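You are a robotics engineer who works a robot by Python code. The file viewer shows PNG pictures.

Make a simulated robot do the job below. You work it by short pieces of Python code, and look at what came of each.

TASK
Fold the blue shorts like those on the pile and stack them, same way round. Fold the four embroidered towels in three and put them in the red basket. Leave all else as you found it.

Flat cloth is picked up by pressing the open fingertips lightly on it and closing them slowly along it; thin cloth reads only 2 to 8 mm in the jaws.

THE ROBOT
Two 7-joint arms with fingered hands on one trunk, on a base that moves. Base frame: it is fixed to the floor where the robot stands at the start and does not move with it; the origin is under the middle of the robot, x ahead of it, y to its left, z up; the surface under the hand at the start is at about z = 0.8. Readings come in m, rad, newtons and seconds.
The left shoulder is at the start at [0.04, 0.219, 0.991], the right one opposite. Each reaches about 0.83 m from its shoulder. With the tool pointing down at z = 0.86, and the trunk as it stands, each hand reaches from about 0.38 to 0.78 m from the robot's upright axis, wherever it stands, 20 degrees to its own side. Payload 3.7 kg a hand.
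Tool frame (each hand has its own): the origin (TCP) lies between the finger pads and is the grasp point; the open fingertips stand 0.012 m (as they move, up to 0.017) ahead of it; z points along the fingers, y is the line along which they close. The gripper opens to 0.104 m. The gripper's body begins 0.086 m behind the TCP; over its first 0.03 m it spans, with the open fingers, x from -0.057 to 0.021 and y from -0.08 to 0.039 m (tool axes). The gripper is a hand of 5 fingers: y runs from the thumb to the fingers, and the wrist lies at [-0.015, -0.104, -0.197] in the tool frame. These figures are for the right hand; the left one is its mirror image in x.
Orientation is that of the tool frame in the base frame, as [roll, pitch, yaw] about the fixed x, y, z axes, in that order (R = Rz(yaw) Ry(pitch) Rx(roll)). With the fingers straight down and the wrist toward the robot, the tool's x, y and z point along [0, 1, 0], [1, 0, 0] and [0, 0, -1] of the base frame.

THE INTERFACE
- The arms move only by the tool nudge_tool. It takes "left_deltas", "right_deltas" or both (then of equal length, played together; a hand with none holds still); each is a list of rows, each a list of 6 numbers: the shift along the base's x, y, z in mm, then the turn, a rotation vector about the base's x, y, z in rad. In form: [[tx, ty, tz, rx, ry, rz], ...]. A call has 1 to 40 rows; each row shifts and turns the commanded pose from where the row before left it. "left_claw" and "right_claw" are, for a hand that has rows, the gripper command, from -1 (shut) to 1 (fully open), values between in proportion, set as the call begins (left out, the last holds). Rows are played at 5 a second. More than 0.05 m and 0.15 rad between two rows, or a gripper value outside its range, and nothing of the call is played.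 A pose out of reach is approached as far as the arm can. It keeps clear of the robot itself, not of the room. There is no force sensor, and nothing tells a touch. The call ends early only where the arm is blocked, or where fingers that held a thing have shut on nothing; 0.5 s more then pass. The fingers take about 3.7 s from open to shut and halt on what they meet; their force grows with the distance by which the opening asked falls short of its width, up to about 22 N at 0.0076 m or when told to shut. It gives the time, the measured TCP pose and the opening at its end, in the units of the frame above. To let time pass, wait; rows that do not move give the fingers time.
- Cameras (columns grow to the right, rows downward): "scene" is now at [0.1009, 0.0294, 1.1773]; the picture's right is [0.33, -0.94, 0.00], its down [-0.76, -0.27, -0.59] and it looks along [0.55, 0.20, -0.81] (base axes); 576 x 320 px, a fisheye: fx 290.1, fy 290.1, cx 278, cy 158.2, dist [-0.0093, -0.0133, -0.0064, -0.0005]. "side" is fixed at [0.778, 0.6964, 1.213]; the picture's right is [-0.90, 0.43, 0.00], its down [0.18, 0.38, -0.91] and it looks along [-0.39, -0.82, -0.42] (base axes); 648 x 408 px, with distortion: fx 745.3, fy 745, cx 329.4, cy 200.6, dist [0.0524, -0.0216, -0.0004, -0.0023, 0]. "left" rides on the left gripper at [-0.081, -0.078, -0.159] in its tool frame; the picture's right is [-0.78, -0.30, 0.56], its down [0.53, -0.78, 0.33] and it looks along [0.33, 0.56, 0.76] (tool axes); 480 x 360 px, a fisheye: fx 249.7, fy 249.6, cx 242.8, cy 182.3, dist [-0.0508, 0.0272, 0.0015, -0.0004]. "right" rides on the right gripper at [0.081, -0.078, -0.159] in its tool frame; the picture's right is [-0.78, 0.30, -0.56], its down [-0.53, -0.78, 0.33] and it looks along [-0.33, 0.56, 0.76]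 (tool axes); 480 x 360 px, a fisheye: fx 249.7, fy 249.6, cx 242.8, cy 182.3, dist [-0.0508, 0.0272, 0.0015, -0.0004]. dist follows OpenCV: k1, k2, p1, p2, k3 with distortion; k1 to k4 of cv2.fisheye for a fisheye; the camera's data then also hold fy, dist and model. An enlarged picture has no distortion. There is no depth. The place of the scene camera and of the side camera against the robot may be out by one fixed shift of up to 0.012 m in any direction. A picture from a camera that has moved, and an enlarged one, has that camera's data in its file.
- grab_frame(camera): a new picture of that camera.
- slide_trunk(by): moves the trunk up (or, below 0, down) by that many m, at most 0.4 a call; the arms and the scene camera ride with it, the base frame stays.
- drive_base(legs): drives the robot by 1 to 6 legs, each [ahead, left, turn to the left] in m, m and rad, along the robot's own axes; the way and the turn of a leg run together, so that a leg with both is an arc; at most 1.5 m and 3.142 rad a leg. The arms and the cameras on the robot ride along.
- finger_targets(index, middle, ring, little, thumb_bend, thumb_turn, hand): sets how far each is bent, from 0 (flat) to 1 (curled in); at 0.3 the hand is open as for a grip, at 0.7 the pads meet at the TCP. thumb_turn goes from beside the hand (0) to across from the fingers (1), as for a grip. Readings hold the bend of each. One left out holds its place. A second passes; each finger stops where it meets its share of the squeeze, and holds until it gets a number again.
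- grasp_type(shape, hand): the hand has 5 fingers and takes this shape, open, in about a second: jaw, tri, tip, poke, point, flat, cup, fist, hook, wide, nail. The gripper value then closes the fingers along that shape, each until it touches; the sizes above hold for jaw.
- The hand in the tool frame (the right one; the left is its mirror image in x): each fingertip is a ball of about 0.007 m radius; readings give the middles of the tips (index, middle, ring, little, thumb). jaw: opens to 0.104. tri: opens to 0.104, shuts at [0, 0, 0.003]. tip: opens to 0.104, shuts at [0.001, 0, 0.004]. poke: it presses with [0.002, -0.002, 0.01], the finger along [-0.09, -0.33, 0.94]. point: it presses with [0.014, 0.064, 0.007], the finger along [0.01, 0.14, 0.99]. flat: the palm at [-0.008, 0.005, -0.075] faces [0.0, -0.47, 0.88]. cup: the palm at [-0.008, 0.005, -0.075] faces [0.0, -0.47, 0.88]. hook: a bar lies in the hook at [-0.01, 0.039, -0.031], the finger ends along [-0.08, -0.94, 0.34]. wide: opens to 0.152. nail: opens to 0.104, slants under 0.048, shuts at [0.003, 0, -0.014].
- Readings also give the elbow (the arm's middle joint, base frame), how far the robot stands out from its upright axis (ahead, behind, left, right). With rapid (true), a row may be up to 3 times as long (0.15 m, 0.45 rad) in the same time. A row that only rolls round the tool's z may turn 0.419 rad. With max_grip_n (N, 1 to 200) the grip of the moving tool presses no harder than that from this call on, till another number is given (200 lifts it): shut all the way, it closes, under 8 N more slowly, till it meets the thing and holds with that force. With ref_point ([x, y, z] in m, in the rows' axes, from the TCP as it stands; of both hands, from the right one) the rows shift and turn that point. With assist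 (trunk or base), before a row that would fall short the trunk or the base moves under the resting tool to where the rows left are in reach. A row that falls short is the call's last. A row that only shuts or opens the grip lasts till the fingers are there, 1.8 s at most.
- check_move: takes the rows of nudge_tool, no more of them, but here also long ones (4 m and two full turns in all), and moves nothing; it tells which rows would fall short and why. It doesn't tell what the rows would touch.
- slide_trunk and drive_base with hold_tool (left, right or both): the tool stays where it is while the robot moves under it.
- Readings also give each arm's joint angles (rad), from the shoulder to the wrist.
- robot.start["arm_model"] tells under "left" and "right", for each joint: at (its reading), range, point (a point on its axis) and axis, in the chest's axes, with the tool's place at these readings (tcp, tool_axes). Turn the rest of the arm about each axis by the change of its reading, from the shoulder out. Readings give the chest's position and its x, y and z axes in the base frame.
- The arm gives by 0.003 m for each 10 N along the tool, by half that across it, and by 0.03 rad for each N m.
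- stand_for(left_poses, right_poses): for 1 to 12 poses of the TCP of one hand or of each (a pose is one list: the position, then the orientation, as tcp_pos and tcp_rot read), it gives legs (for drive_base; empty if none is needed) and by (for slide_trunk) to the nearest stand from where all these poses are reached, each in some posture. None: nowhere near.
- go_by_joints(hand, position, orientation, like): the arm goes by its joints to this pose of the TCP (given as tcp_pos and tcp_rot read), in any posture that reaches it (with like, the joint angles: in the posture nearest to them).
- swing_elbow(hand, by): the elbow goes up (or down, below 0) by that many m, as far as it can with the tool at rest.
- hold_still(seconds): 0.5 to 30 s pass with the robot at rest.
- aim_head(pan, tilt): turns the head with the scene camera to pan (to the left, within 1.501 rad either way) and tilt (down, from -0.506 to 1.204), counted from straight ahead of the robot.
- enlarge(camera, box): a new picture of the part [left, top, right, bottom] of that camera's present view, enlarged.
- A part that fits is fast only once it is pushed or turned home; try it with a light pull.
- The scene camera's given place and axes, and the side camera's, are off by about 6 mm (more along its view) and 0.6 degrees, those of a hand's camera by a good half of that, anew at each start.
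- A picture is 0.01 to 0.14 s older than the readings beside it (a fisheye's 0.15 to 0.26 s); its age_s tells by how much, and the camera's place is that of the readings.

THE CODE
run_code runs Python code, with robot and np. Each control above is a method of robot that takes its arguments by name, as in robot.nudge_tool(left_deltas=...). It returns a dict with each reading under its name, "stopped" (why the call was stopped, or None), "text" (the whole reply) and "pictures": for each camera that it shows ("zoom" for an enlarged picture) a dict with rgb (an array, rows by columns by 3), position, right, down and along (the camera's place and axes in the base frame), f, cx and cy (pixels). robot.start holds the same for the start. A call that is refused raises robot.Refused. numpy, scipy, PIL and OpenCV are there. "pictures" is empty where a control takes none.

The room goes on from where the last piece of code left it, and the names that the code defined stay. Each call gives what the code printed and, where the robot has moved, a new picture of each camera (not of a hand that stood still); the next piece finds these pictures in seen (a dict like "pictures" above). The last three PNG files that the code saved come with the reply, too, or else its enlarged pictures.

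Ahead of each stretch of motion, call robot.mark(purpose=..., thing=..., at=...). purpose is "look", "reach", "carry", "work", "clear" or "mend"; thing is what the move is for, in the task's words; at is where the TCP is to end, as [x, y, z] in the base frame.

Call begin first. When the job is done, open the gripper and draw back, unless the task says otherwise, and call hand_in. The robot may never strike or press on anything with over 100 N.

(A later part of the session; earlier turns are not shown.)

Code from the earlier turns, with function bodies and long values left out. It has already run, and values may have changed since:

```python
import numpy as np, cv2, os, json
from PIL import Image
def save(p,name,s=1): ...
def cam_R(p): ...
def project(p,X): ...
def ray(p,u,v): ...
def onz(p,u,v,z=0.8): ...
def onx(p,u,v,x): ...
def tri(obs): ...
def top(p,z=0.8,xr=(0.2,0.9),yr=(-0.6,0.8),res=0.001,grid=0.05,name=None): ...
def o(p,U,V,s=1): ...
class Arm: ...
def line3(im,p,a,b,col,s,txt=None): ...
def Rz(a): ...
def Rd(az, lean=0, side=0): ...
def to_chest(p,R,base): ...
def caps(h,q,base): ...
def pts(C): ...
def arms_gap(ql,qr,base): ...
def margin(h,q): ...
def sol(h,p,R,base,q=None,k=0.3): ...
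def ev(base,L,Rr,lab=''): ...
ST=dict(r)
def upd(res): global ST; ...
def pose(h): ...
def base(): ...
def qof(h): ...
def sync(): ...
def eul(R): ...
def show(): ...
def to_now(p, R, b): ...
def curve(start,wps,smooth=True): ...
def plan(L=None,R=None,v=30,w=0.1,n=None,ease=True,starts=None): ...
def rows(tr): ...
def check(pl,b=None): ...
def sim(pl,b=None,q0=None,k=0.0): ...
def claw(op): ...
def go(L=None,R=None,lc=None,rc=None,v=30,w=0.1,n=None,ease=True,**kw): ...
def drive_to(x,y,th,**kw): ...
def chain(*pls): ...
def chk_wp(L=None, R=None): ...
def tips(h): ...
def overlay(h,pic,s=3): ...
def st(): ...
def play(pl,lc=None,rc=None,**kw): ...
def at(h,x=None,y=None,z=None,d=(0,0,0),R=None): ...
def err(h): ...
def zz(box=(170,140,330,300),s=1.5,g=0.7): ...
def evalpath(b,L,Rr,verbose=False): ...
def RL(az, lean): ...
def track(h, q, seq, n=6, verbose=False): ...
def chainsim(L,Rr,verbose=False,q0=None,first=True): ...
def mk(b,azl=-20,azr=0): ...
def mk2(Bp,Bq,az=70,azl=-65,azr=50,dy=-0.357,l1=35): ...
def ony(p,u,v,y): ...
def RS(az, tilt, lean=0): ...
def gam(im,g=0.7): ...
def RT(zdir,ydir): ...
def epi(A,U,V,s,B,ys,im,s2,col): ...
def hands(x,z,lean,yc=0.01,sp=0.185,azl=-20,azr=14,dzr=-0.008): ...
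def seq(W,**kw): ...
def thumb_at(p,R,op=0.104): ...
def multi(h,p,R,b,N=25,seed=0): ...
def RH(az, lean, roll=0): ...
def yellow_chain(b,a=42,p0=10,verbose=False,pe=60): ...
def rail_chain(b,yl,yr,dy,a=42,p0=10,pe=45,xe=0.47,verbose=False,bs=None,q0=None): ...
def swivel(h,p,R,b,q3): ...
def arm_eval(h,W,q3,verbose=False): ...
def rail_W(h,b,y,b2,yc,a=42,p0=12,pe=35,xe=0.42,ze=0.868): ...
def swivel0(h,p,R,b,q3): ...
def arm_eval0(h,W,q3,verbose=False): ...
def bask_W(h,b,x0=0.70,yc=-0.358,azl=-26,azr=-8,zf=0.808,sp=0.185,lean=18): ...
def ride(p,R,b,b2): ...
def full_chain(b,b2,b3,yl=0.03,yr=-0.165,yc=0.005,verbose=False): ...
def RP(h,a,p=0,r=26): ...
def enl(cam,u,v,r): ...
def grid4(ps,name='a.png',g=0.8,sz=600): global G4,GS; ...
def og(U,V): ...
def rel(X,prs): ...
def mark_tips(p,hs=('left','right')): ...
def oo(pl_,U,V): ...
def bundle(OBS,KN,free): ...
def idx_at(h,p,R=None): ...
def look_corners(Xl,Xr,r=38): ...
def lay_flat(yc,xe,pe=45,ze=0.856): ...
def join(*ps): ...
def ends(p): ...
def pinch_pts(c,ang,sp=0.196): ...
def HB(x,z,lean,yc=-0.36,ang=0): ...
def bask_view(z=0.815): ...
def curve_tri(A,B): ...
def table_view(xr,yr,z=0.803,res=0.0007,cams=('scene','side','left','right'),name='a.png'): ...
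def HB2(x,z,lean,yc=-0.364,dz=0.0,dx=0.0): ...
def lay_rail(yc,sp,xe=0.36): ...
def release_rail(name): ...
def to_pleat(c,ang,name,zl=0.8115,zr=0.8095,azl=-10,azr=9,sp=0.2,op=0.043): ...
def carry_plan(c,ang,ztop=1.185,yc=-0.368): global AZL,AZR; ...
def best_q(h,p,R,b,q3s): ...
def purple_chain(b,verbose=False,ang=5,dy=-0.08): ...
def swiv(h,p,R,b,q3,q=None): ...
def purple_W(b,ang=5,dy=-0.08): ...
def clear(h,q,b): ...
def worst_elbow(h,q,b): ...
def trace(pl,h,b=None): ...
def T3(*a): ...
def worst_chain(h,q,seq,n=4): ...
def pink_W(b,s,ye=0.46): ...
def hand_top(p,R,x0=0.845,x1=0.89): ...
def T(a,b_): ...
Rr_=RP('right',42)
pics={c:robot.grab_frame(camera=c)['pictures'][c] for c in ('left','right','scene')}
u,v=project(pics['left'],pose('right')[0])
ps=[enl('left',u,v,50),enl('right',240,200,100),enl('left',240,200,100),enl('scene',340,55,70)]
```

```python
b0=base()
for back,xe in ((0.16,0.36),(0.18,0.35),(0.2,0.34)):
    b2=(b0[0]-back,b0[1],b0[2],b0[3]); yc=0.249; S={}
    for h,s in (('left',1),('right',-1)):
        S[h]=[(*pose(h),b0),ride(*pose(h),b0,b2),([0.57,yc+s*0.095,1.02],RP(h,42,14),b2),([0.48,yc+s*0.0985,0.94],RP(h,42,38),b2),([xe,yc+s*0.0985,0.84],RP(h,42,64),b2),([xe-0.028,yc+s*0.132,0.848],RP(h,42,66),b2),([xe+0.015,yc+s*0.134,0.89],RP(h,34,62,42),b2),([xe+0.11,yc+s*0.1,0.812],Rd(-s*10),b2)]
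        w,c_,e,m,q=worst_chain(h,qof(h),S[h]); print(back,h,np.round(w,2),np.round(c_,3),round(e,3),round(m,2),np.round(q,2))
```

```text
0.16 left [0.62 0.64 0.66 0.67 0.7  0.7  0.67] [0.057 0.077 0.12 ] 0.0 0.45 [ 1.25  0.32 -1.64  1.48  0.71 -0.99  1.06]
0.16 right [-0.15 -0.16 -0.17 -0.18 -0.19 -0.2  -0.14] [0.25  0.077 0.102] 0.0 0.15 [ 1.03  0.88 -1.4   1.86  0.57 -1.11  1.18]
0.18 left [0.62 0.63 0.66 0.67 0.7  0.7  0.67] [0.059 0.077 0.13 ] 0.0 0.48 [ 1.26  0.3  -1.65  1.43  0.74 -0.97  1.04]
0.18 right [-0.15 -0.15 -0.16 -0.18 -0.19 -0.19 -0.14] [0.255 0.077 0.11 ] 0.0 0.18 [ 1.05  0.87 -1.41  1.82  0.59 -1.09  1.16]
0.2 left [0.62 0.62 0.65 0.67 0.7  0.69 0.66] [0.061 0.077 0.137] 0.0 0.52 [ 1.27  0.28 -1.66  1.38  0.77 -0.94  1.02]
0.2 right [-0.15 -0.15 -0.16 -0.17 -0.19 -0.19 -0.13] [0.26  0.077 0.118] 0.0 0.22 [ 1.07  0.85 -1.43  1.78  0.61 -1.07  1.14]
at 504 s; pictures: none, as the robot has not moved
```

```python
robot.mark(purpose='carry',thing='pink towel',at=[0.36,0.249,0.84])
drive_to(b0[0]-0.165,b0[1],b0[2]); show()
table_view((0.5,1.0),(0.03,0.47),res=0.001,cams=('scene','side'))
```

```text
t 506.2 base [-0.074  0.26   0.178  1.168] out [0.71, 0.34, 0.37, 0.53]
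left [0.6081 0.3425 1.0501] cmd-d [0. 0. 0.] az 45 z [ 0.74 -0.6  -0.29] open 0.0 q [ 1.1   0.29 -1.21  1.44 -0.3  -0.78  2.47] elb [0.1829, 0.606, 1.0339] clr [0.159 0.184 0.137]
right [0.6076 0.1487 1.0521] cmd-d [0. 0. 0.] az -45 z [ 0.75  0.6  -0.29] open 0.0 q [ 0.92  0.88 -1.06  1.83 -0.28 -0.95  2.56] elb [0.219, -0.144, 1.0459] clr [0.358 0.132 0.228]
at 507 s; pictures: scene, right, left, side, a.png
```

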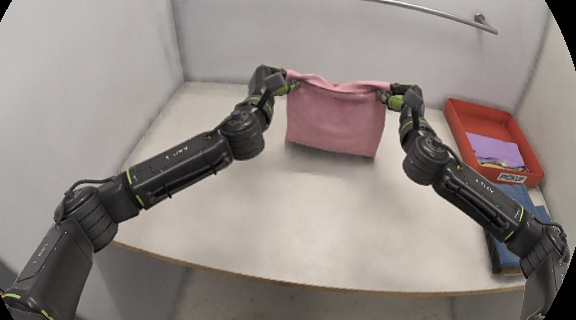

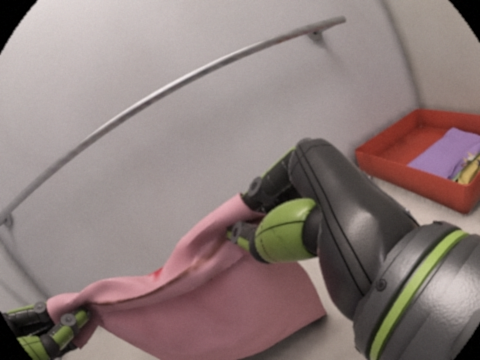

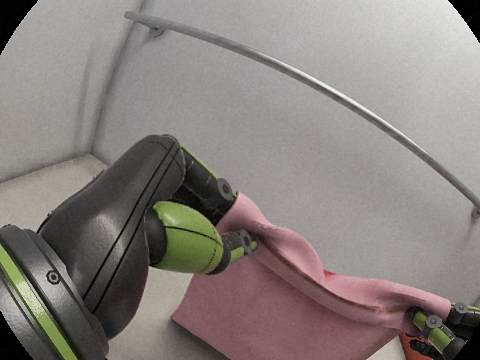

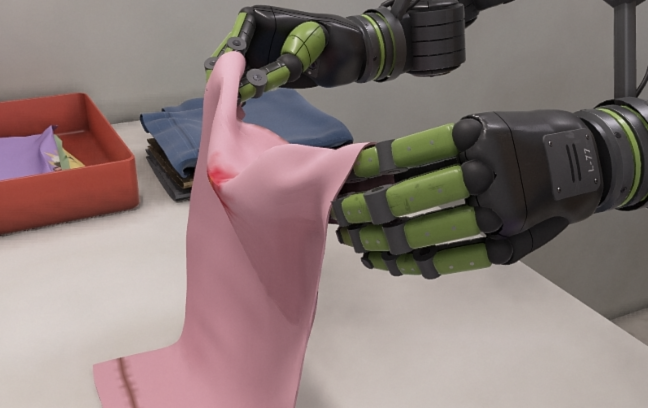

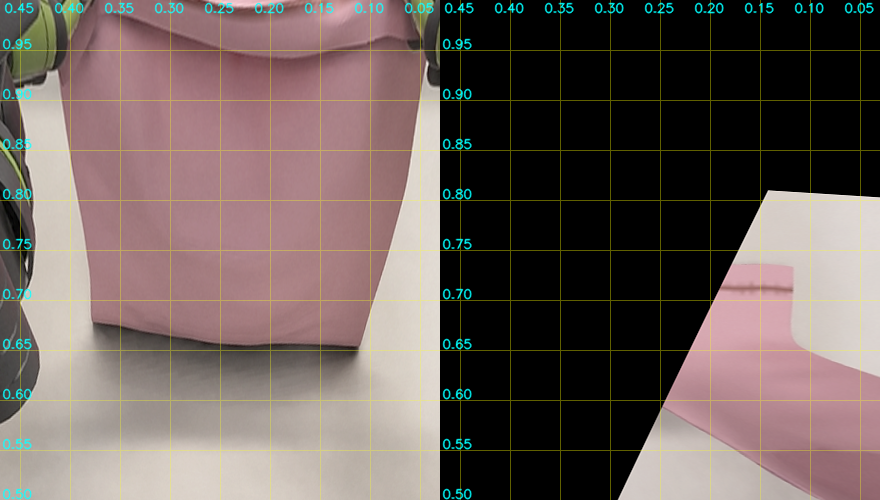

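```python
yc,sp,xe=0.247,0.197,0.335
W={h:[([0.565,yc+s*(sp/2-0.002),1.02],RP(h,42,14)),([0.46,yc+s*sp/2,0.935],RP(h,42,39)),([xe,yc+s*sp/2,0.84],RP(h,42,64))] for h,s in (('left',1),('right',-1))}
pl=plan(L=W['left'],R=W['right'],v=24); sim(pl); trace(pl,'left'); t_=check(pl); print(len(pl['left'][0]),t_); assert 'every row' in t_
robot.mark(purpose='carry',thing='pink towel',at=[xe,yc,0.84])
play(pl); show(); table_view((0.27,0.80),(0.05,0.45),res=0.0009)
```

```text
sim left maxerr 0.000 minclr(wall,tab,chest) [0.095 0.095 0.116] margin 0.49 qend [ 0.96  0.54 -1.34  2.02  0.71 -1.47  2.3 ]
 sim right maxerr 0.000 minclr(wall,tab,chest) [0.315 0.095 0.089] margin 0.20 qend [ 0.76  1.05 -1.19  2.32  0.67 -1.41  2.49]
 gap 0.155
left elbow y [0.605 0.608 0.615 0.624 0.631 0.637 0.642 0.646 0.65  0.653 0.656 0.658 0.66  0.662 0.664 0.665 0.666 0.667 0.667] 
 worst [0.62  0.623 0.629 0.636 0.643 0.648 0.653 0.657 0.661 0.664 0.667 0.669 0.671 0.673 0.674 0.675 0.676 0.677 0.677]
19 every row is in reach
t 511.5 base [-0.075  0.26   0.178  1.168] out [0.47, 0.34, 0.43, 0.56]
left [0.3349 0.3459 0.8398] cmd-d [-0.1  0.4 -0.2] az 48 z [ 0.06 -0.6  -0.8 ] open 0.0 q [ 0.96  0.53 -1.33  2.02  0.7  -1.48  2.29] elb [0.127, 0.6681, 1.0099] clr [0.097 0.097 0.116]
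right [0.3353 0.1488 0.84  ] cmd-d [0.3 0.3 0. ] az -49 z [ 0.06  0.6  -0.8 ] open 0.0 q [ 0.76  1.06 -1.18  2.32  0.68 -1.41  2.49] elb [0.1709, -0.189, 1.05] clr [0.313 0.097 0.091]
at 511 s; pictures: scene, right, left, side, a.png
```

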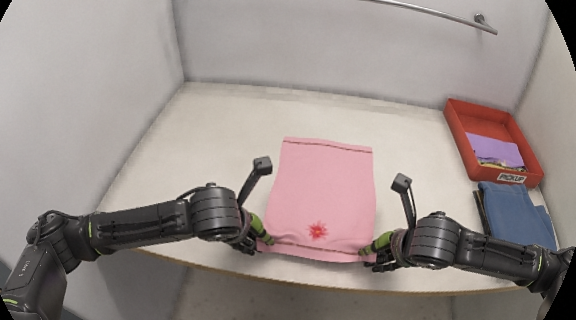

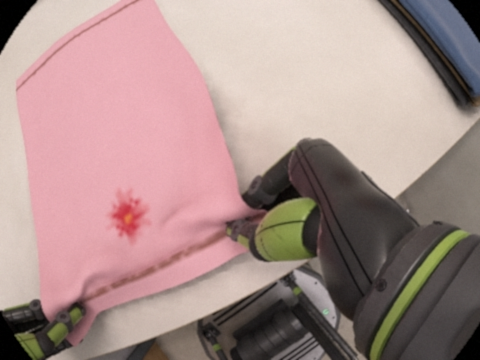

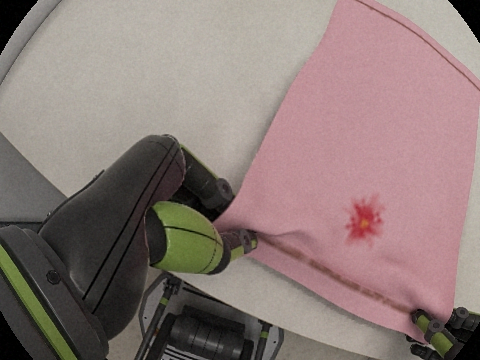

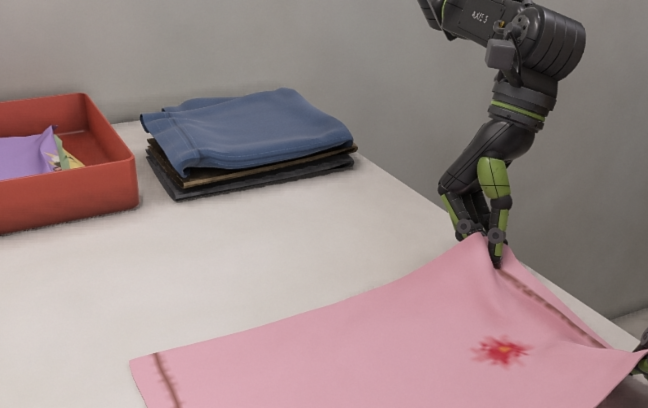

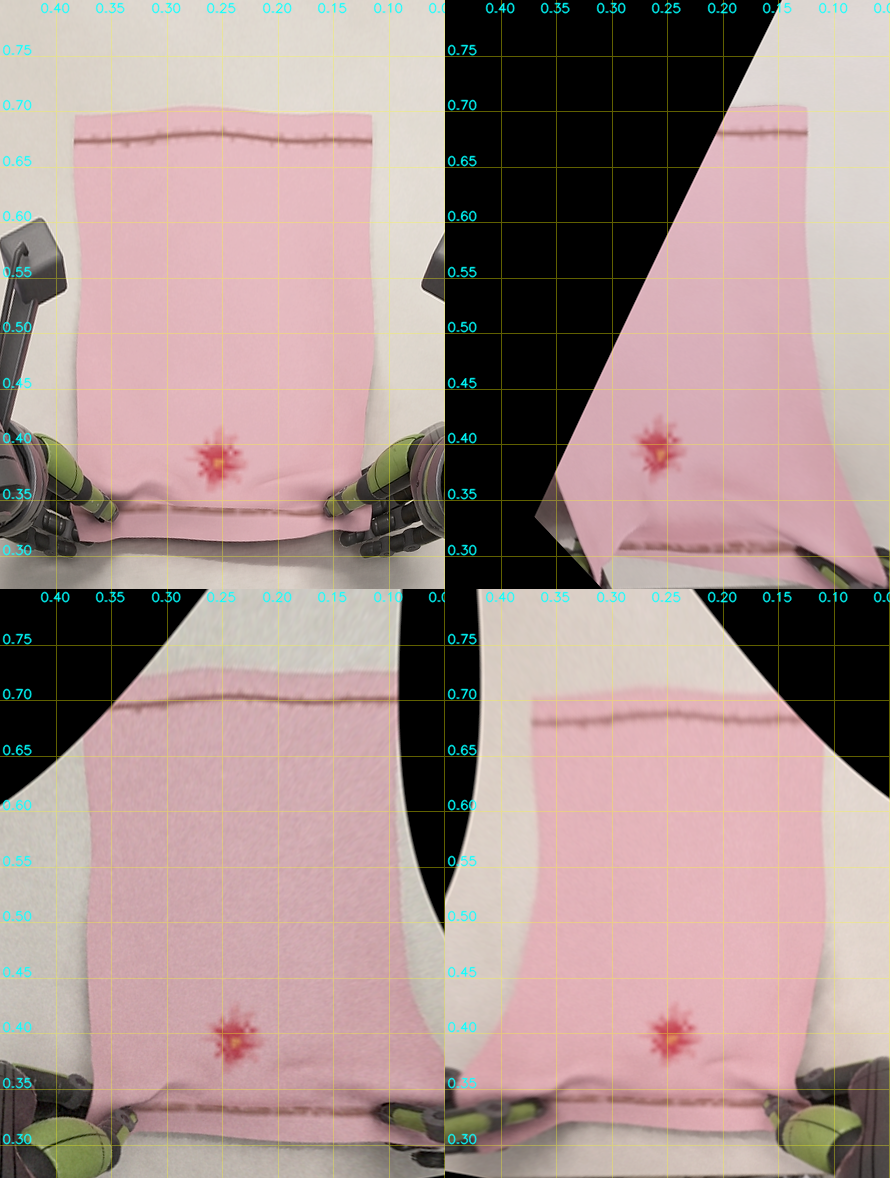

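```python
pl=release_rail('pink towel'); trace(pl,'left'); t_=check(pl); print(len(pl['left'][0]),t_); assert 'every row' in t_
play(pl,lc=0.05,rc=0.05); show(); table_view((0.24,0.78),(0.05,0.45),res=0.0009)
```

```text
sim left maxerr 0.000 minclr(wall,tab,chest) [0.055 0.094 0.1  ] margin 0.36 qend [ 1.12  0.58 -1.35  2.08  0.71 -1.58  2.07]
 sim right maxerr 0.000 minclr(wall,tab,chest) [0.287 0.094 0.084] margin 0.08 qend [ 0.9   1.11 -1.17  2.38  0.71 -1.57  2.21]
 gap 0.143
left elbow y [0.666 0.667 0.667 0.668 0.668 0.672 0.679 0.694 0.697 0.693 0.688 0.683 0.68 ] 
 worst [0.677 0.677 0.678 0.678 0.678 0.682 0.69  0.704 0.707 0.702 0.696 0.69  0.687]
13 every row is in reach
t 514.8 base [-0.075  0.26   0.178  1.169] out [0.5, 0.34, 0.44, 0.56]
left [0.35   0.382  0.8908] cmd-d [0.  0.5 0.8] az 39 z [ 0.06 -0.41 -0.91] open 0.0497 q [ 1.12  0.57 -1.35  2.08  0.72 -1.59  2.06] elb [0.142, 0.681, 1.052] clr [0.084 0.153 0.12 ]
right [0.3498 0.1122 0.8893] cmd-d [-0.2 -0.3 -0.7] az -39 z [ 0.05  0.42 -0.91] open 0.0504 q [ 0.88  1.12 -1.14  2.39  0.71 -1.56  2.2 ] elb [0.1742, -0.1989, 1.0781] clr [0.304 0.15  0.096]
at 515 s; pictures: scene, right, left, side, a.png
```

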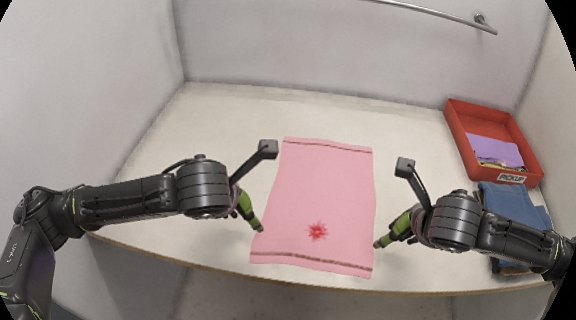

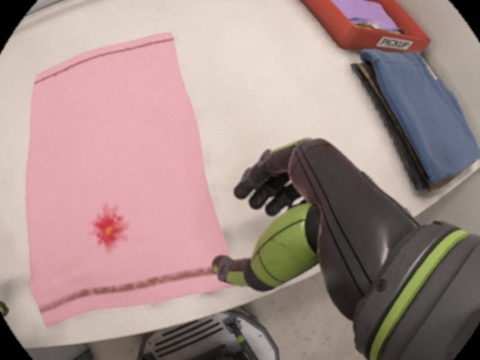

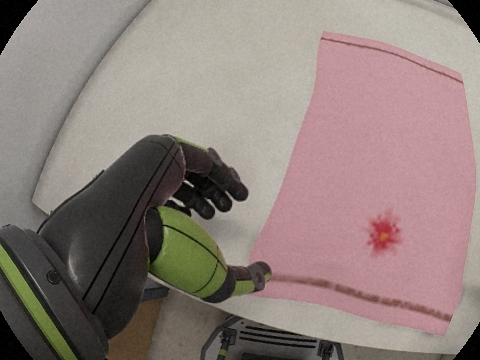

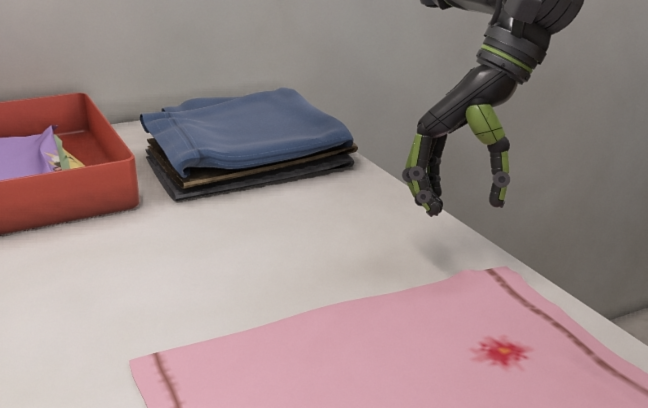

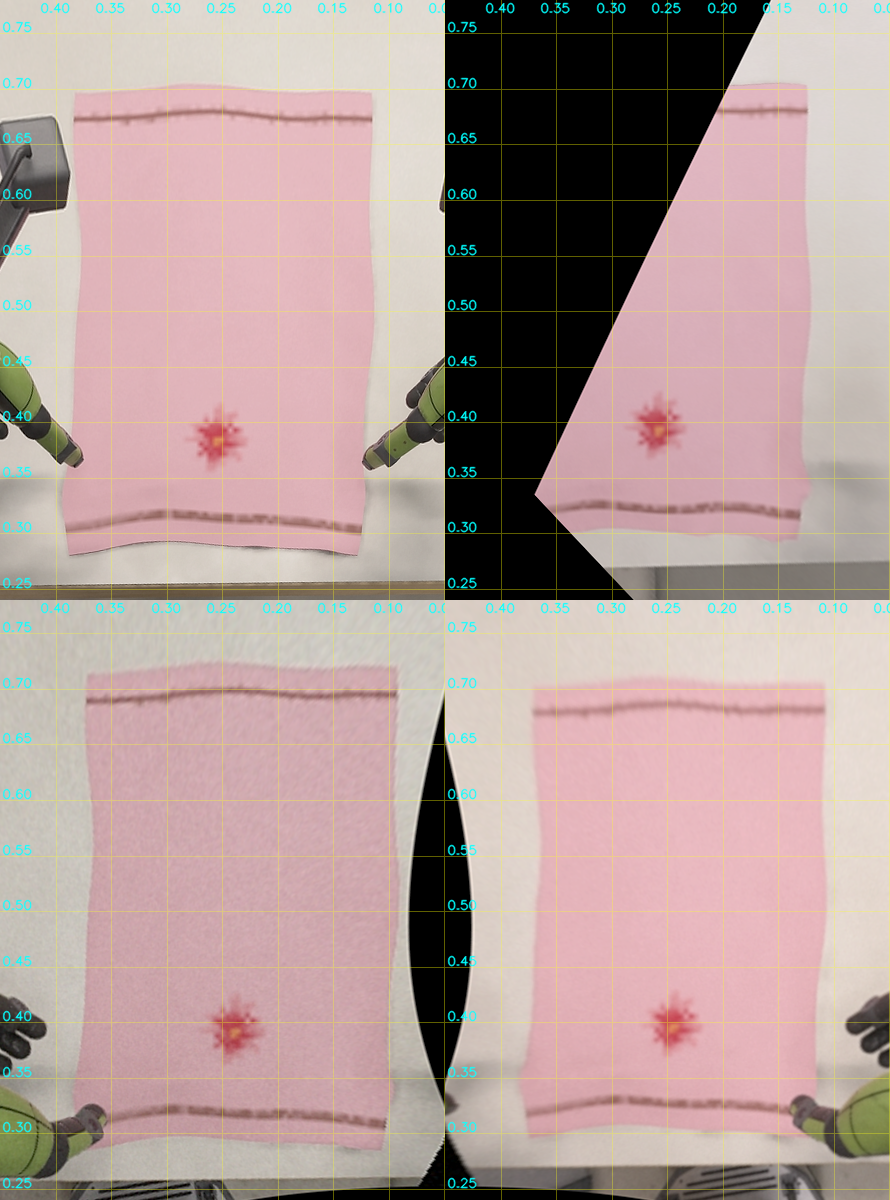

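```python
pl=to_pleat((0.427,0.2445),0,'pink towel'); trace(pl,'left'); assert 'every row' in check(pl)
play(pl,lc=0.043,rc=0.043); show(); table_view((0.24,0.78),(0.05,0.45),res=0.0009,cams=('scene','left','right'))
```

```text
sim left maxerr 0.000 minclr(wall,tab,chest) [0.082 0.077 0.121] margin 0.43 qend [ 1.22  0.38 -1.63  1.64  0.64 -1.07  1.15]
 sim right maxerr 0.000 minclr(wall,tab,chest) [0.306 0.075 0.096] margin 0.13 qend [ 0.98  0.92 -1.4   1.98  0.51 -1.18  1.25]
 gap 0.006
13 every row is in reach
left elbow y [0.68  0.679 0.676 0.67  0.664 0.657 0.649 0.641 0.637 0.632 0.631 0.629 0.628] 
 worst [0.687 0.685 0.681 0.674 0.667 0.658 0.65  0.641 0.637 0.632 0.631 0.629 0.628]
t 517.4 base [-0.075  0.26   0.178  1.169] out [0.58, 0.34, 0.38, 0.53]
left [0.4273 0.3448 0.8142] cmd-d [0.3 0.3 2.7] az -10 z [-0.  0. -1.] open 0.0437 q [ 1.23  0.37 -1.64  1.64  0.64 -1.08  1.15] elb [0.185, 0.63, 1.067] clr [0.135 0.082 0.156]
right [0.4275 0.1452 0.8124] cmd-d [0.5 0.7 2.9] az 9 z [ 0.  0. -1.] open 0.042 q [ 0.99  0.93 -1.4   2.    0.51 -1.18  1.26] elb [0.2161, -0.1541, 1.0589] clr [0.347 0.079 0.16 ]
at 517 s; pictures: scene, right, left, side, a.png
```

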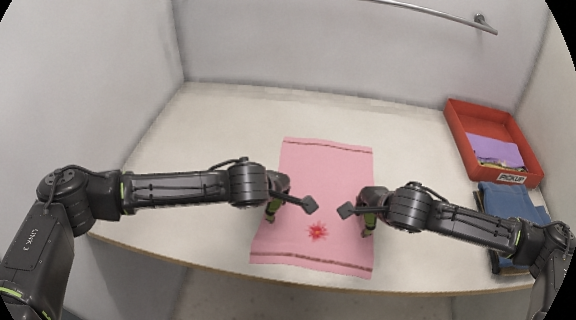

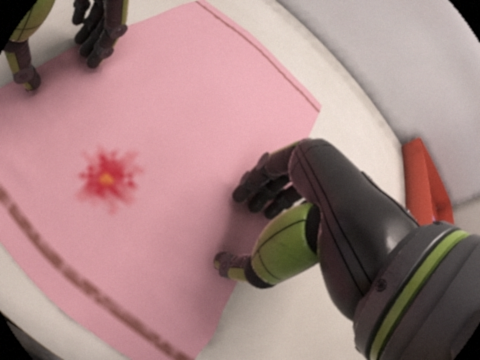

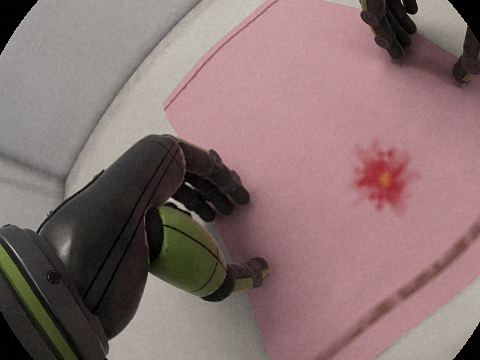

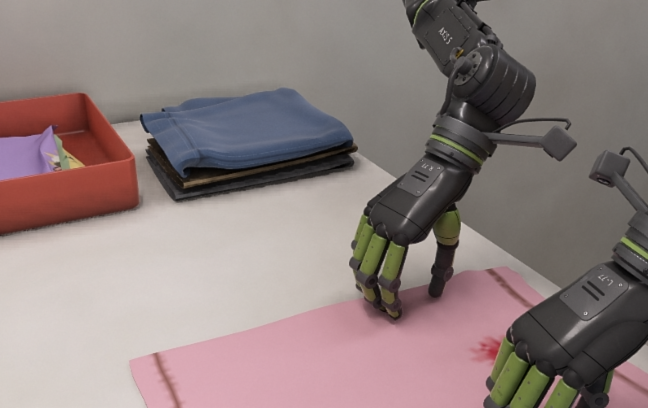

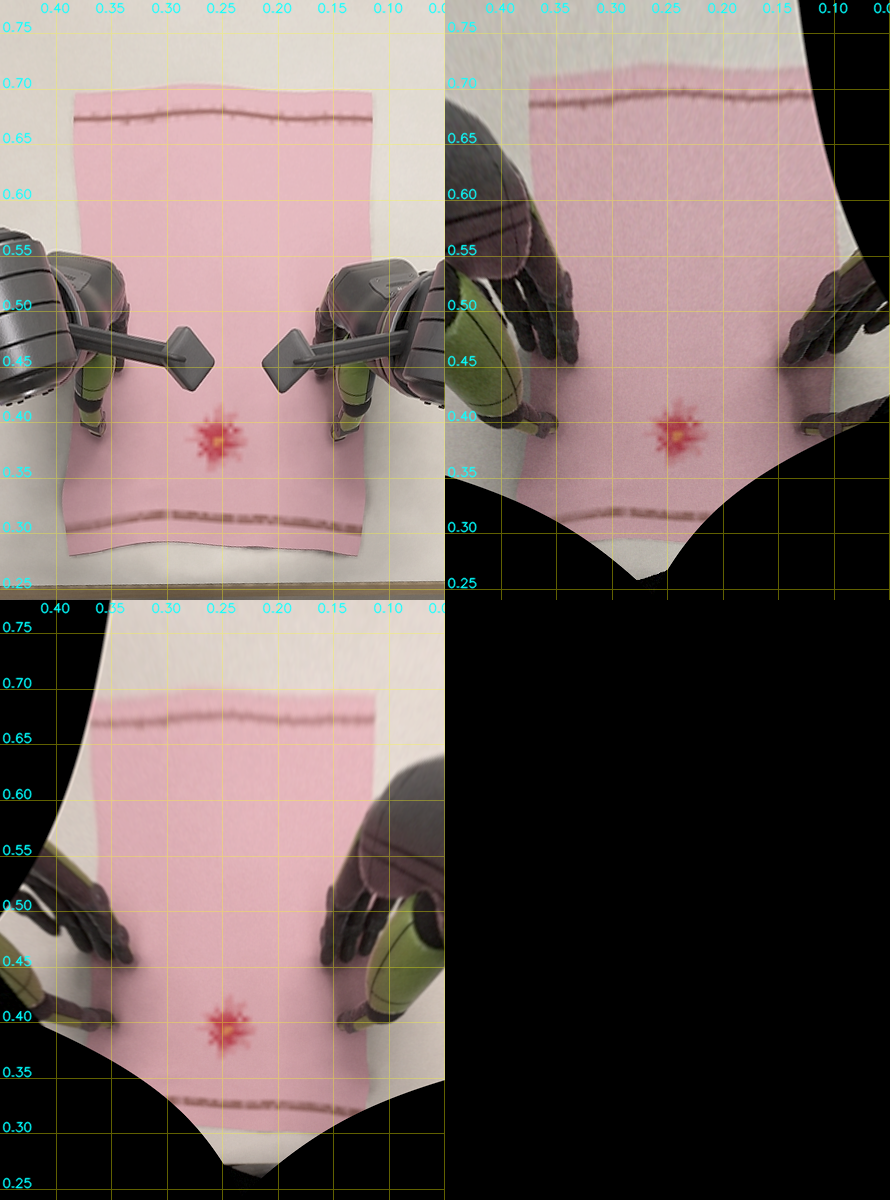

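```python
robot.mark(purpose='work',thing='pink towel',at=[0.43,0.344,0.85])
go(L=[at('left')],R=[at('right')],lc=0,rc=0,n=9,ease=False); show()
go(L=[at('left',d=(0.004,-0.001,0.037))],R=[at('right',d=(0.004,0.001,0.038))],v=15,ease=False); show()
pics={c:robot.grab_frame(camera=c)['pictures'][c] for c in ('left','right')}
ps=[]
for h in ('left','right'):
    for c_ in ('left','right'):
        u,v=project(pics[c_],pose(h)[0]); ps.append(enl(c_,u,v,55))
grid4(ps,g=0.7)
```

```text
t 521.8 base [-0.076  0.26   0.178  1.169] out [0.56, 0.34, 0.38, 0.53]
left [0.4272 0.3437 0.8145] cmd-d [ 0.2 -0.8  3. ] az -10 z [ 0. -0. -1.] open 0.0 q [ 1.23  0.37 -1.64  1.64  0.64 -1.08  1.15] elb [0.185, 0.6301, 1.066] clr [0.135 0.081 0.156]
right [0.4273 0.1462 0.8128] cmd-d [0.3 1.7 3.3] az 9 z [-0.    0.01 -1.  ] open 0.0 q [ 0.99  0.92 -1.4   1.99  0.52 -1.17  1.26] elb [0.217, -0.154, 1.0589] clr [0.348 0.079 0.161]
t 522.9 base [-0.074  0.26   0.178  1.169] out [0.56, 0.34, 0.38, 0.53]
left [0.4307 0.3438 0.8487] cmd-d [-0.3  0.3  0.2] az -10 z [-0.  0. -1.] open 0.0 q [ 1.28  0.38 -1.6   1.68  0.71 -1.14  1.12] elb [0.189, 0.6328, 1.082] clr [0.132 0.116 0.16 ]
right [0.4315 0.1456 0.8477] cmd-d [0.5 0.1 0.2] az 9 z [-0.  0. -1.] open 0.0 q [ 1.04  0.94 -1.36  2.04  0.6  -1.24  1.22] elb [0.2201, -0.1571, 1.0718] clr [0.345 0.115 0.163]
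at 523 s; pictures: scene, right, left, side, a.png
```

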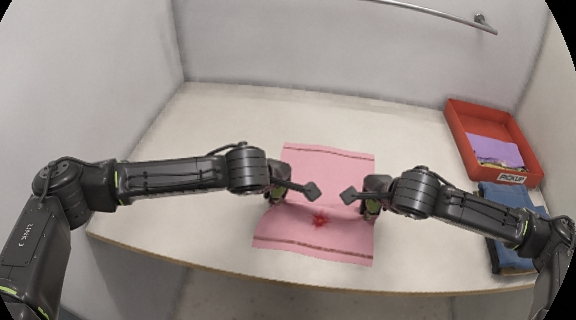

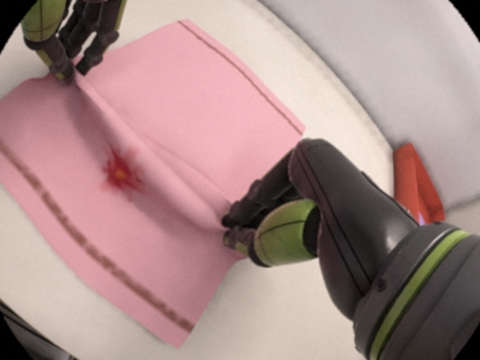

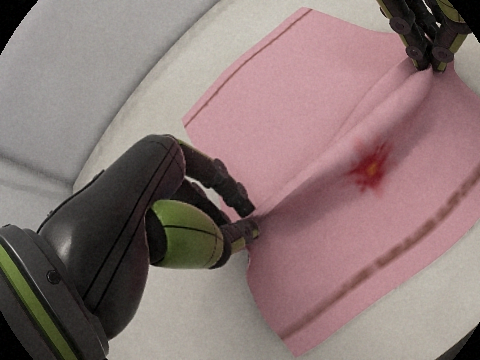

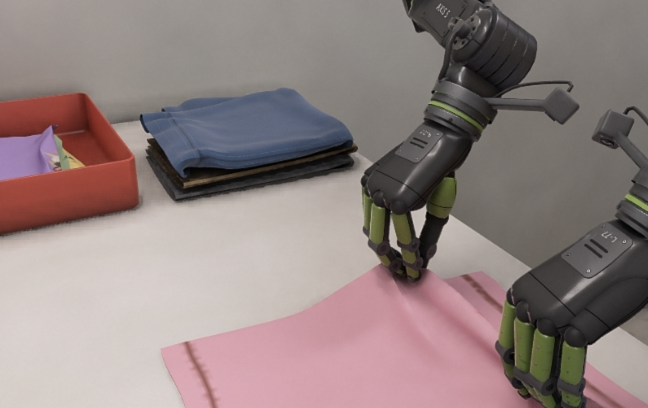

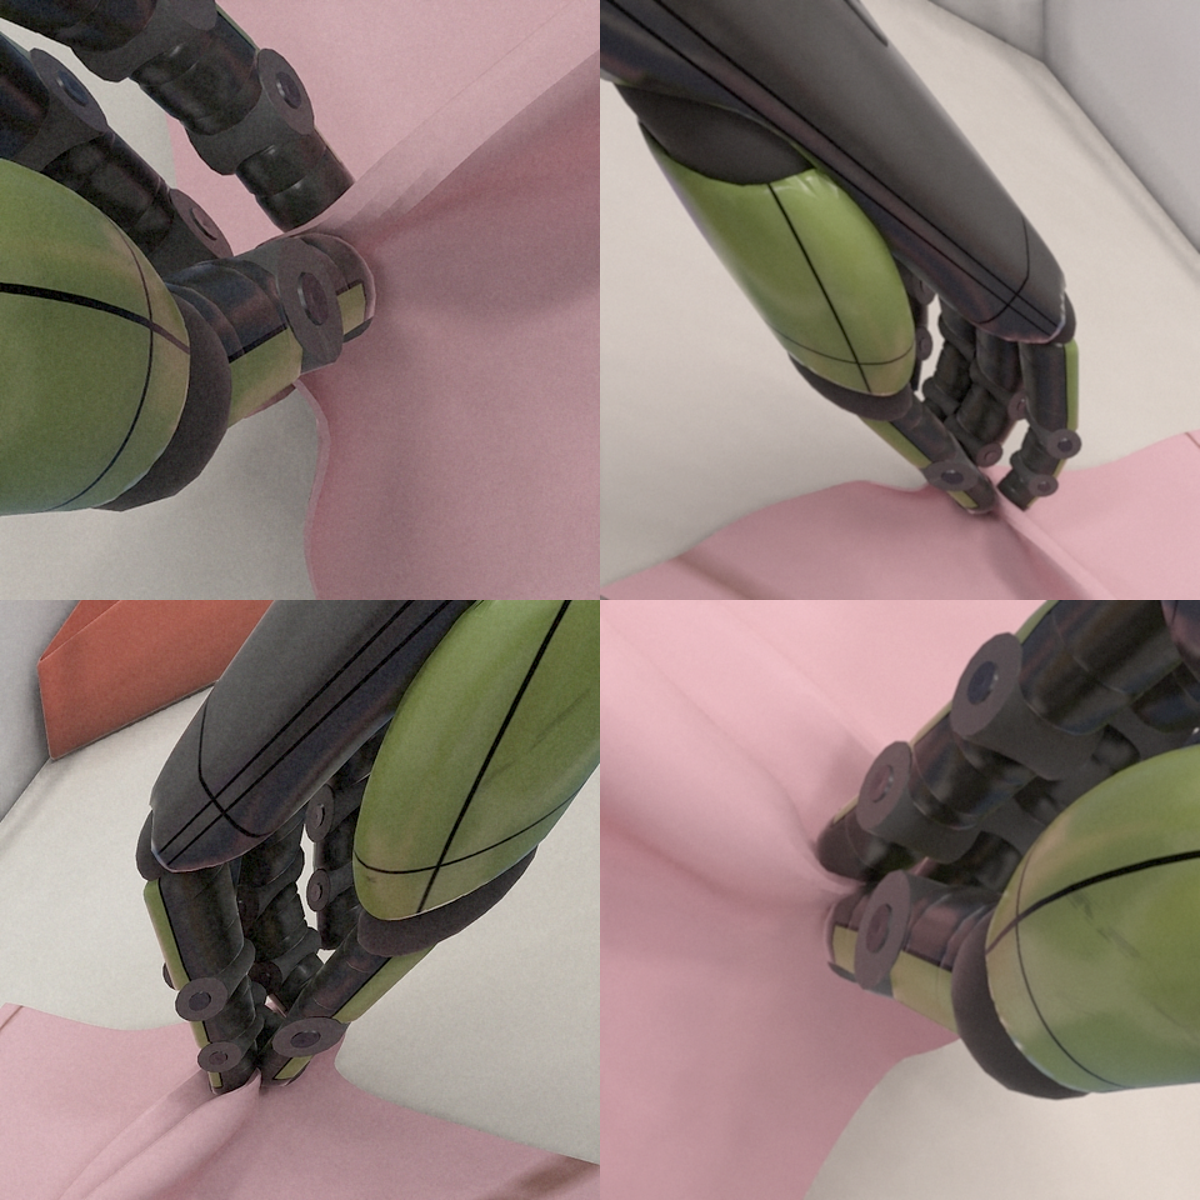

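```python
SP=0.194; AZL,AZR=-21,-6; b3=(0.152,0.007,-0.32,base()[3])
pl=carry_plan((0.431,0.2445),0,ztop=1.19); trace(pl,'left'); assert 'every row' in check(pl)
robot.mark(purpose='carry',thing='pink towel',at=[0.67,-0.368,1.19])
play(pl); show()
for h in ('left','right'):
    q=qof(h); print(h,np.round(clear(h,q,b3),3),'elbow at b3',np.round(caps(h,q,b3)[0][1],3),'worst',round(worst_elbow(h,q,b3),3))
for q3 in (-0.8,-0.6,-0.4,-0.2):
    qq,_=swiv('right',*pose('right'),base(),q3); print(q3,np.round(caps('right',qq,b3)[0][1],3))
```

```text
sim left maxerr 0.000 minclr(wall,tab,chest) [0.128 0.114 0.093] margin 0.32 qend [ 1.88 -0.08 -1.41  1.24  0.83 -1.58  1.15]
 sim right maxerr 0.000 minclr(wall,tab,chest) [0.344 0.113 0.163] margin 0.42 qend [ 1.57  0.88 -1.01  1.44  1.21 -1.13  0.32]
 gap 0.005
20 every row is in reach
[0.    0.136 0.019 0.091 0.232 0.    0.001 0.017 0.163 0.558 0.012]
left elbow y [0.632 0.632 0.633 0.634 0.634 0.633 0.632 0.63  0.627 0.622 0.617 0.611 0.605 0.597 0.589 0.57  0.546 0.519 0.5   0.49 ] 
 worst [0.632 0.632 0.633 0.634 0.634 0.633 0.632 0.631 0.628 0.623 0.619 0.613 0.607 0.6   0.592 0.572 0.548 0.521 0.501 0.491]
t 528.1 base [-0.074  0.259  0.178  1.168] out [0.68, 0.34, 0.27, 0.53]
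left [0.5145 0.2633 1.19  ] cmd-d [0.8 0.1 0. ] az 6 z [ 0.33  0.18 -0.93] open 0.0 q [ 1.93 -0.08 -1.48  1.24  0.9  -1.54  1.19] elb [0.2189, 0.4929, 1.2831] clr [0.267 0.326 0.09 ]
right [0.607  0.0931 1.1902] cmd-d [0.7 0.3 0.2] az 22 z [ 0.33  0.18 -0.93] open 0.0 q [ 1.59  0.89 -1.03  1.45  1.22 -1.13  0.33] elb [0.2539, -0.141, 1.1829] clr [0.355 0.227 0.241]
left [0.219 0.17  0.09 ] elbow at b3 [0.521 0.067 1.284] worst 0.073
right [0.    0.251 0.241] elbow at b3 [ 0.247 -0.505  1.183] worst -0.508
-0.8 [ 0.267 -0.495  1.157]
-0.6 [ 0.284 -0.484  1.135]
-0.4 [ 0.305 -0.466  1.114]
-0.2 [ 0.328 -0.442  1.096]
at 528 s; pictures: scene, right, left, side
```

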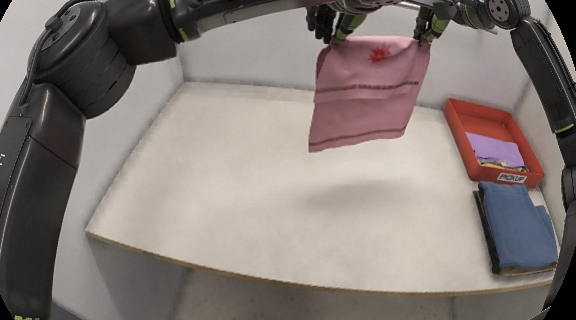

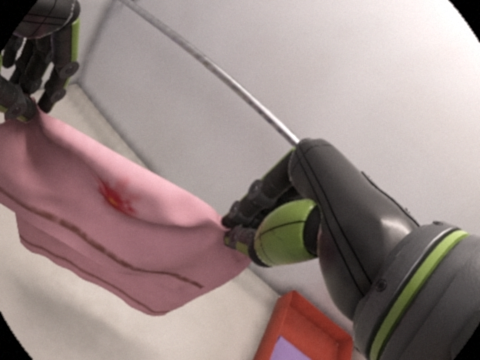

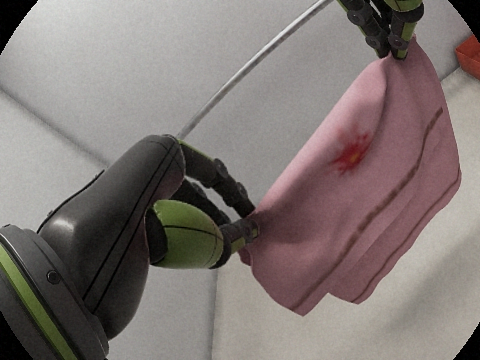

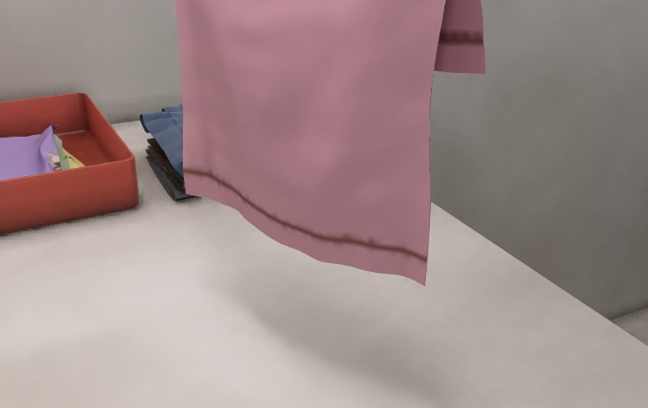

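```python
r_=upd(robot.swing_elbow(hand='right',by=-0.09)); sync()
q=qof('right'); print(np.round(clear('right',q,b3),3),'elbow at b3',np.round(caps('right',q,b3)[0][1],3))
b0=np.array(base()); print(np.round(np.min([clear(h,qof(h),tuple(b0*(1-t)+np.array(b3)*t)) for h in ('left','right') for t in np.linspace(0,1,11)],0),3))
if caps('right',q,b3)[0][1][1]>-0.455:
    drive_to(b3[0],b3[1]+0.003,b3[2]+0.004)
show()
P={c:robot.grab_frame(camera=c)['pictures'][c] for c in ('left','right','scene','side')}
ps=[enl('left',340,300,36),enl('left',455,185,24),enl('right',165,305,40),enl('scene',346,115,66)]
grid4(ps,g=0.7)
Z=enl('side',70,100,70); Image.fromarray(Z['rgb']).save('b.png')
```

```text
[0.016 0.16  0.186] elbow at b3 [ 0.333 -0.437  1.095]
[0.016 0.159 0.089]
t 533.5 base [ 0.164  0.012 -0.306  1.168] out [0.68, 0.34, 0.27, 0.43]
left [ 0.6833 -0.2613  1.1898] cmd-d [0. 0. 0.] az -22 z [ 0.38  0.   -0.93] open 0.0 q [ 1.94 -0.08 -1.47  1.24  0.9  -1.54  1.18] elb [0.5319, 0.081, 1.2821] clr [0.229 0.156 0.089]
right [ 0.6846 -0.4551  1.19  ] cmd-d [0. 0. 0.] az -6 z [ 0.37  0.   -0.93] open 0.0 q [ 1.24  0.48 -0.18  1.45  0.72 -1.57  0.02] elb [0.3478, -0.4259, 1.094] clr [0.026 0.159 0.187]
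at 535 s; pictures: scene, right, left, side, a.png, b.png
```

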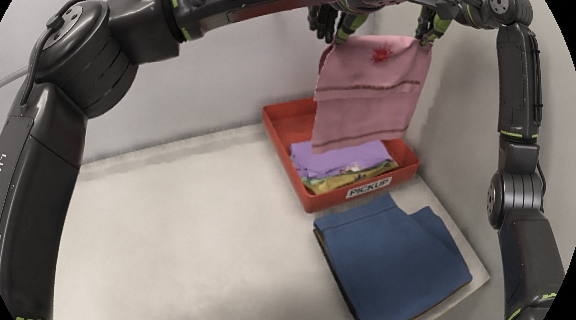

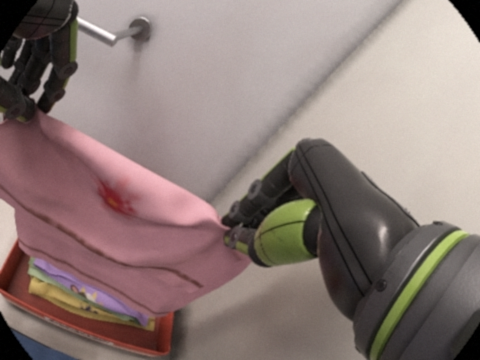

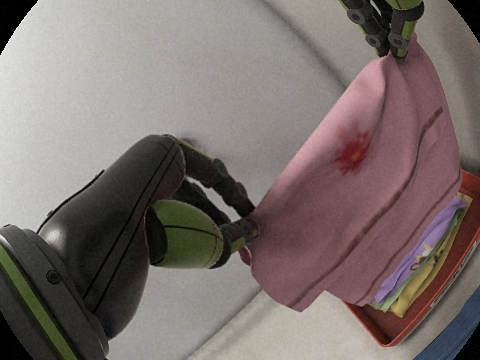

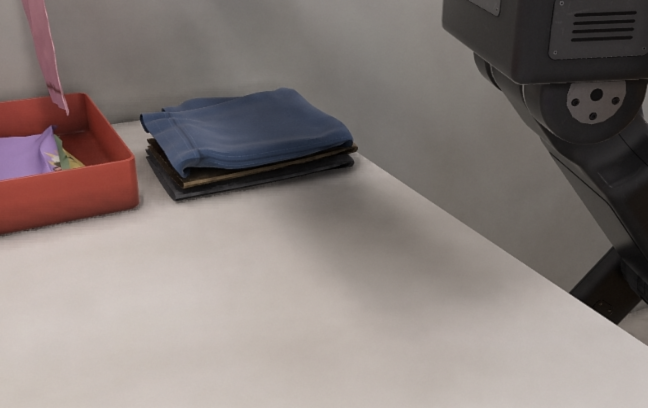

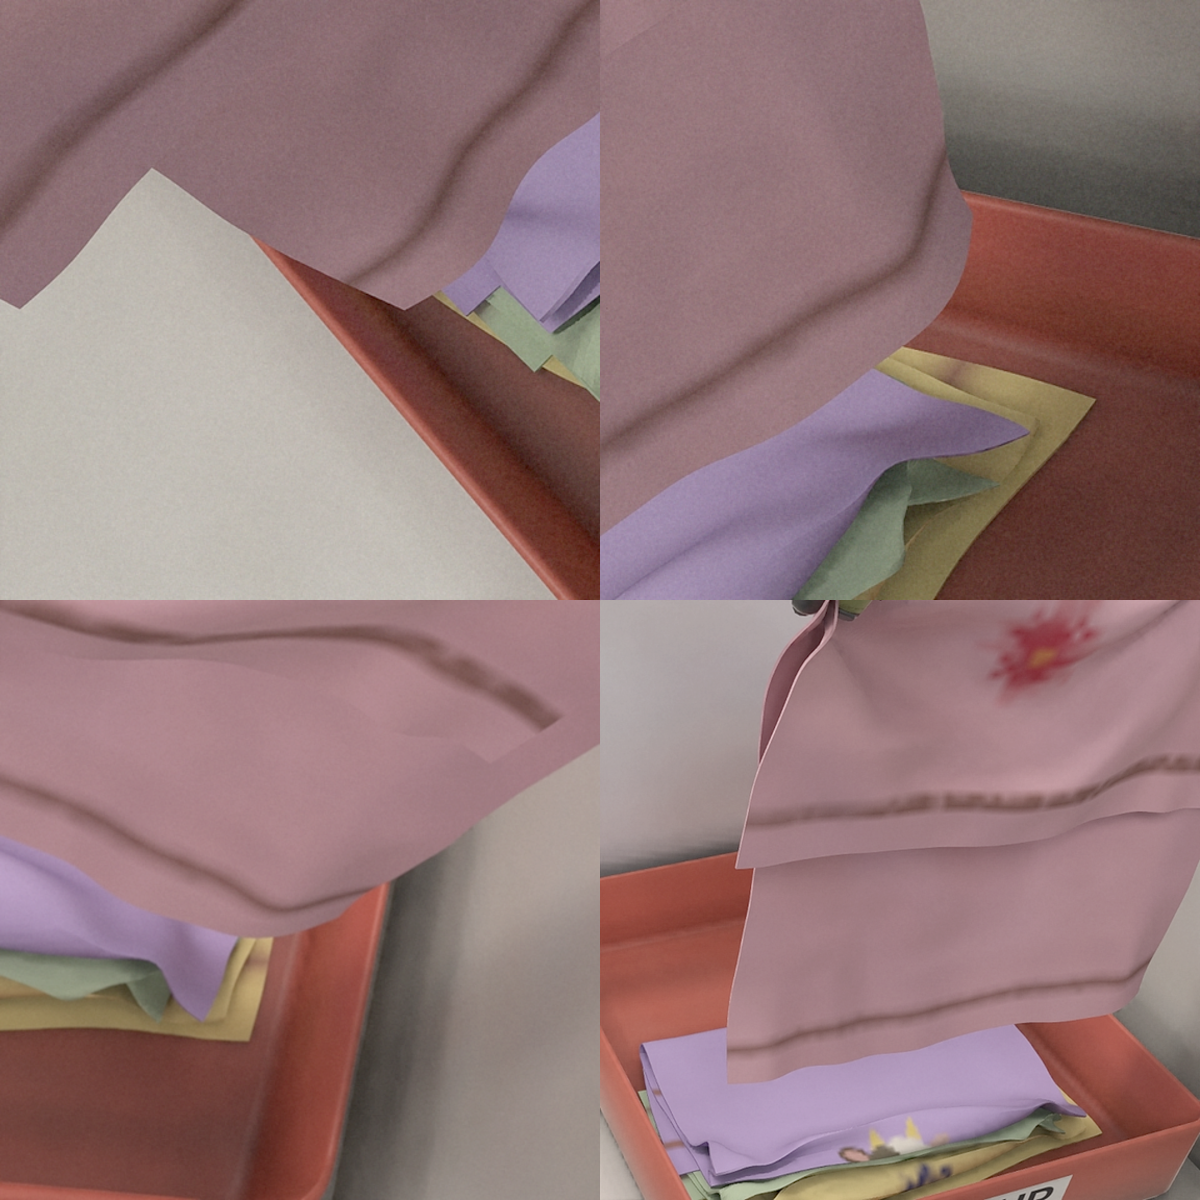

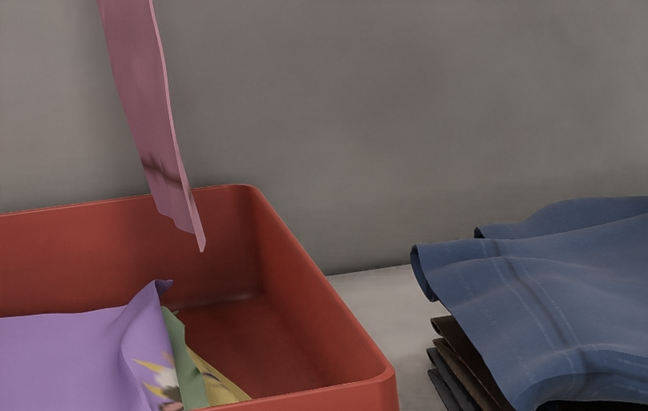

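```python
print('hemL',tri([og(403,310),og(728,1084),o(Z,203,252,1)]))
print('hemR stripe end',tri([og(945,150),og(388,884)]),tri([og(945,150),og(1150,958)]))
print('hemR bend',tri([og(900,268),og(280,910),og(1128,978)]))
print('flapL',tri([og(20,308),og(736,868)]))
print('purple tuft R',tri([og(1030,432),og(205,1021),og(1088,1116),o(Z,172,281,1)]))
print('purple near L',tri([og(552,332),og(718,1174)]))
print(pose('left')[0],pose('right')[0])
```

```text
hemL (array([ 0.6878, -0.2361,  0.9205]), [0.0036, 0.0033, 0.0005])
hemR stripe end (array([ 0.6771, -0.4982,  0.964 ]), [0.0094, 0.0094]) (array([ 0.6735, -0.4949,  0.9598]), [0.0075, 0.0075])
hemR bend (array([ 0.6713, -0.4739,  0.9529]), [0.0085, 0.007, 0.0018])
flapL (array([ 0.6621, -0.2146,  1.0831]), [0.003, 0.003])
purple tuft R (array([ 0.6785, -0.499 ,  0.8236]), [0.011, 0.0059, 0.0031, 0.0025])
purple near L (array([ 0.6973, -0.2449,  0.8291]), [0.0067, 0.0067])
[ 0.6833 -0.2613  1.1898] [ 0.6846 -0.4551  1.19  ]
at 535 s; pictures: none, as the robot has not moved
```

```python
AZL,AZR=-22,-7; yc=-0.367
Wp=[HB2(0.689,1.148,22,yc,0.0,-0.002),HB2(0.699,1.109,22,yc,0.0,-0.004),HB2(0.745,1.067,24,yc,0.0,-0.003),HB2(0.829,0.969,30,yc,0.0,0)]
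pl=plan(L=[w[0] for w in Wp],R=[w[1] for w in Wp],v=18); sim(pl); trace(pl,'right'); t_=check(pl); print(len(pl['left'][0]),t_); assert 'every row' in t_
robot.mark(purpose='work',thing='pink towel',at=[0.829,-0.367,0.969])
play(pl); show(); bask_view(0.834)
```

```text
sim left maxerr 0.000 minclr(wall,tab,chest) [0.145 0.094 0.09 ] margin 0.24 qend [ 1.51 -0.16 -1.78  0.78  0.5  -0.97  1.3 ]
 sim right maxerr 0.000 minclr(wall,tab,chest) [0.019 0.086 0.14 ] margin 0.44 qend [ 1.02  0.27 -0.22  0.85  0.68 -0.72 -0.3 ]
 gap 0.013
right elbow y [-0.43  -0.43  -0.43  -0.43  -0.429 -0.427 -0.424 -0.421 -0.416 -0.411 -0.406 -0.401 -0.396 -0.392 -0.387 -0.382 -0.377 -0.372 -0.369 -0.368] 
 worst [-0.502 -0.503 -0.504 -0.506 -0.507 -0.507 -0.506 -0.505 -0.501 -0.497 -0.492 -0.488 -0.483 -0.478 -0.472 -0.465 -0.457 -0.449 -0.442 -0.439]
20 every row is in reach
t 539.7 base [ 0.164  0.013 -0.306  1.166] out [0.81, 0.34, 0.28, 0.36]
left [ 0.8289 -0.2691  0.9689] cmd-d [-0.1  0.9 -0.1] az -25 z [ 0.5   0.   -0.87] open 0.0 q [ 1.47 -0.14 -1.65  0.81  0.39 -1.02  1.24] elb [0.5412, 0.0569, 1.1319] clr [0.145 0.118 0.097]
right [ 0.8291 -0.4636  0.9691] cmd-d [0.1 0.4 0.1] az -8 z [ 0.5  -0.   -0.87] open 0.0 q [ 1.03  0.27 -0.22  0.86  0.68 -0.73 -0.29] elb [0.3669, -0.3649, 1.0249] clr [0.023 0.089 0.141]
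at 540 s; pictures: scene, right, left, side, a.png
```

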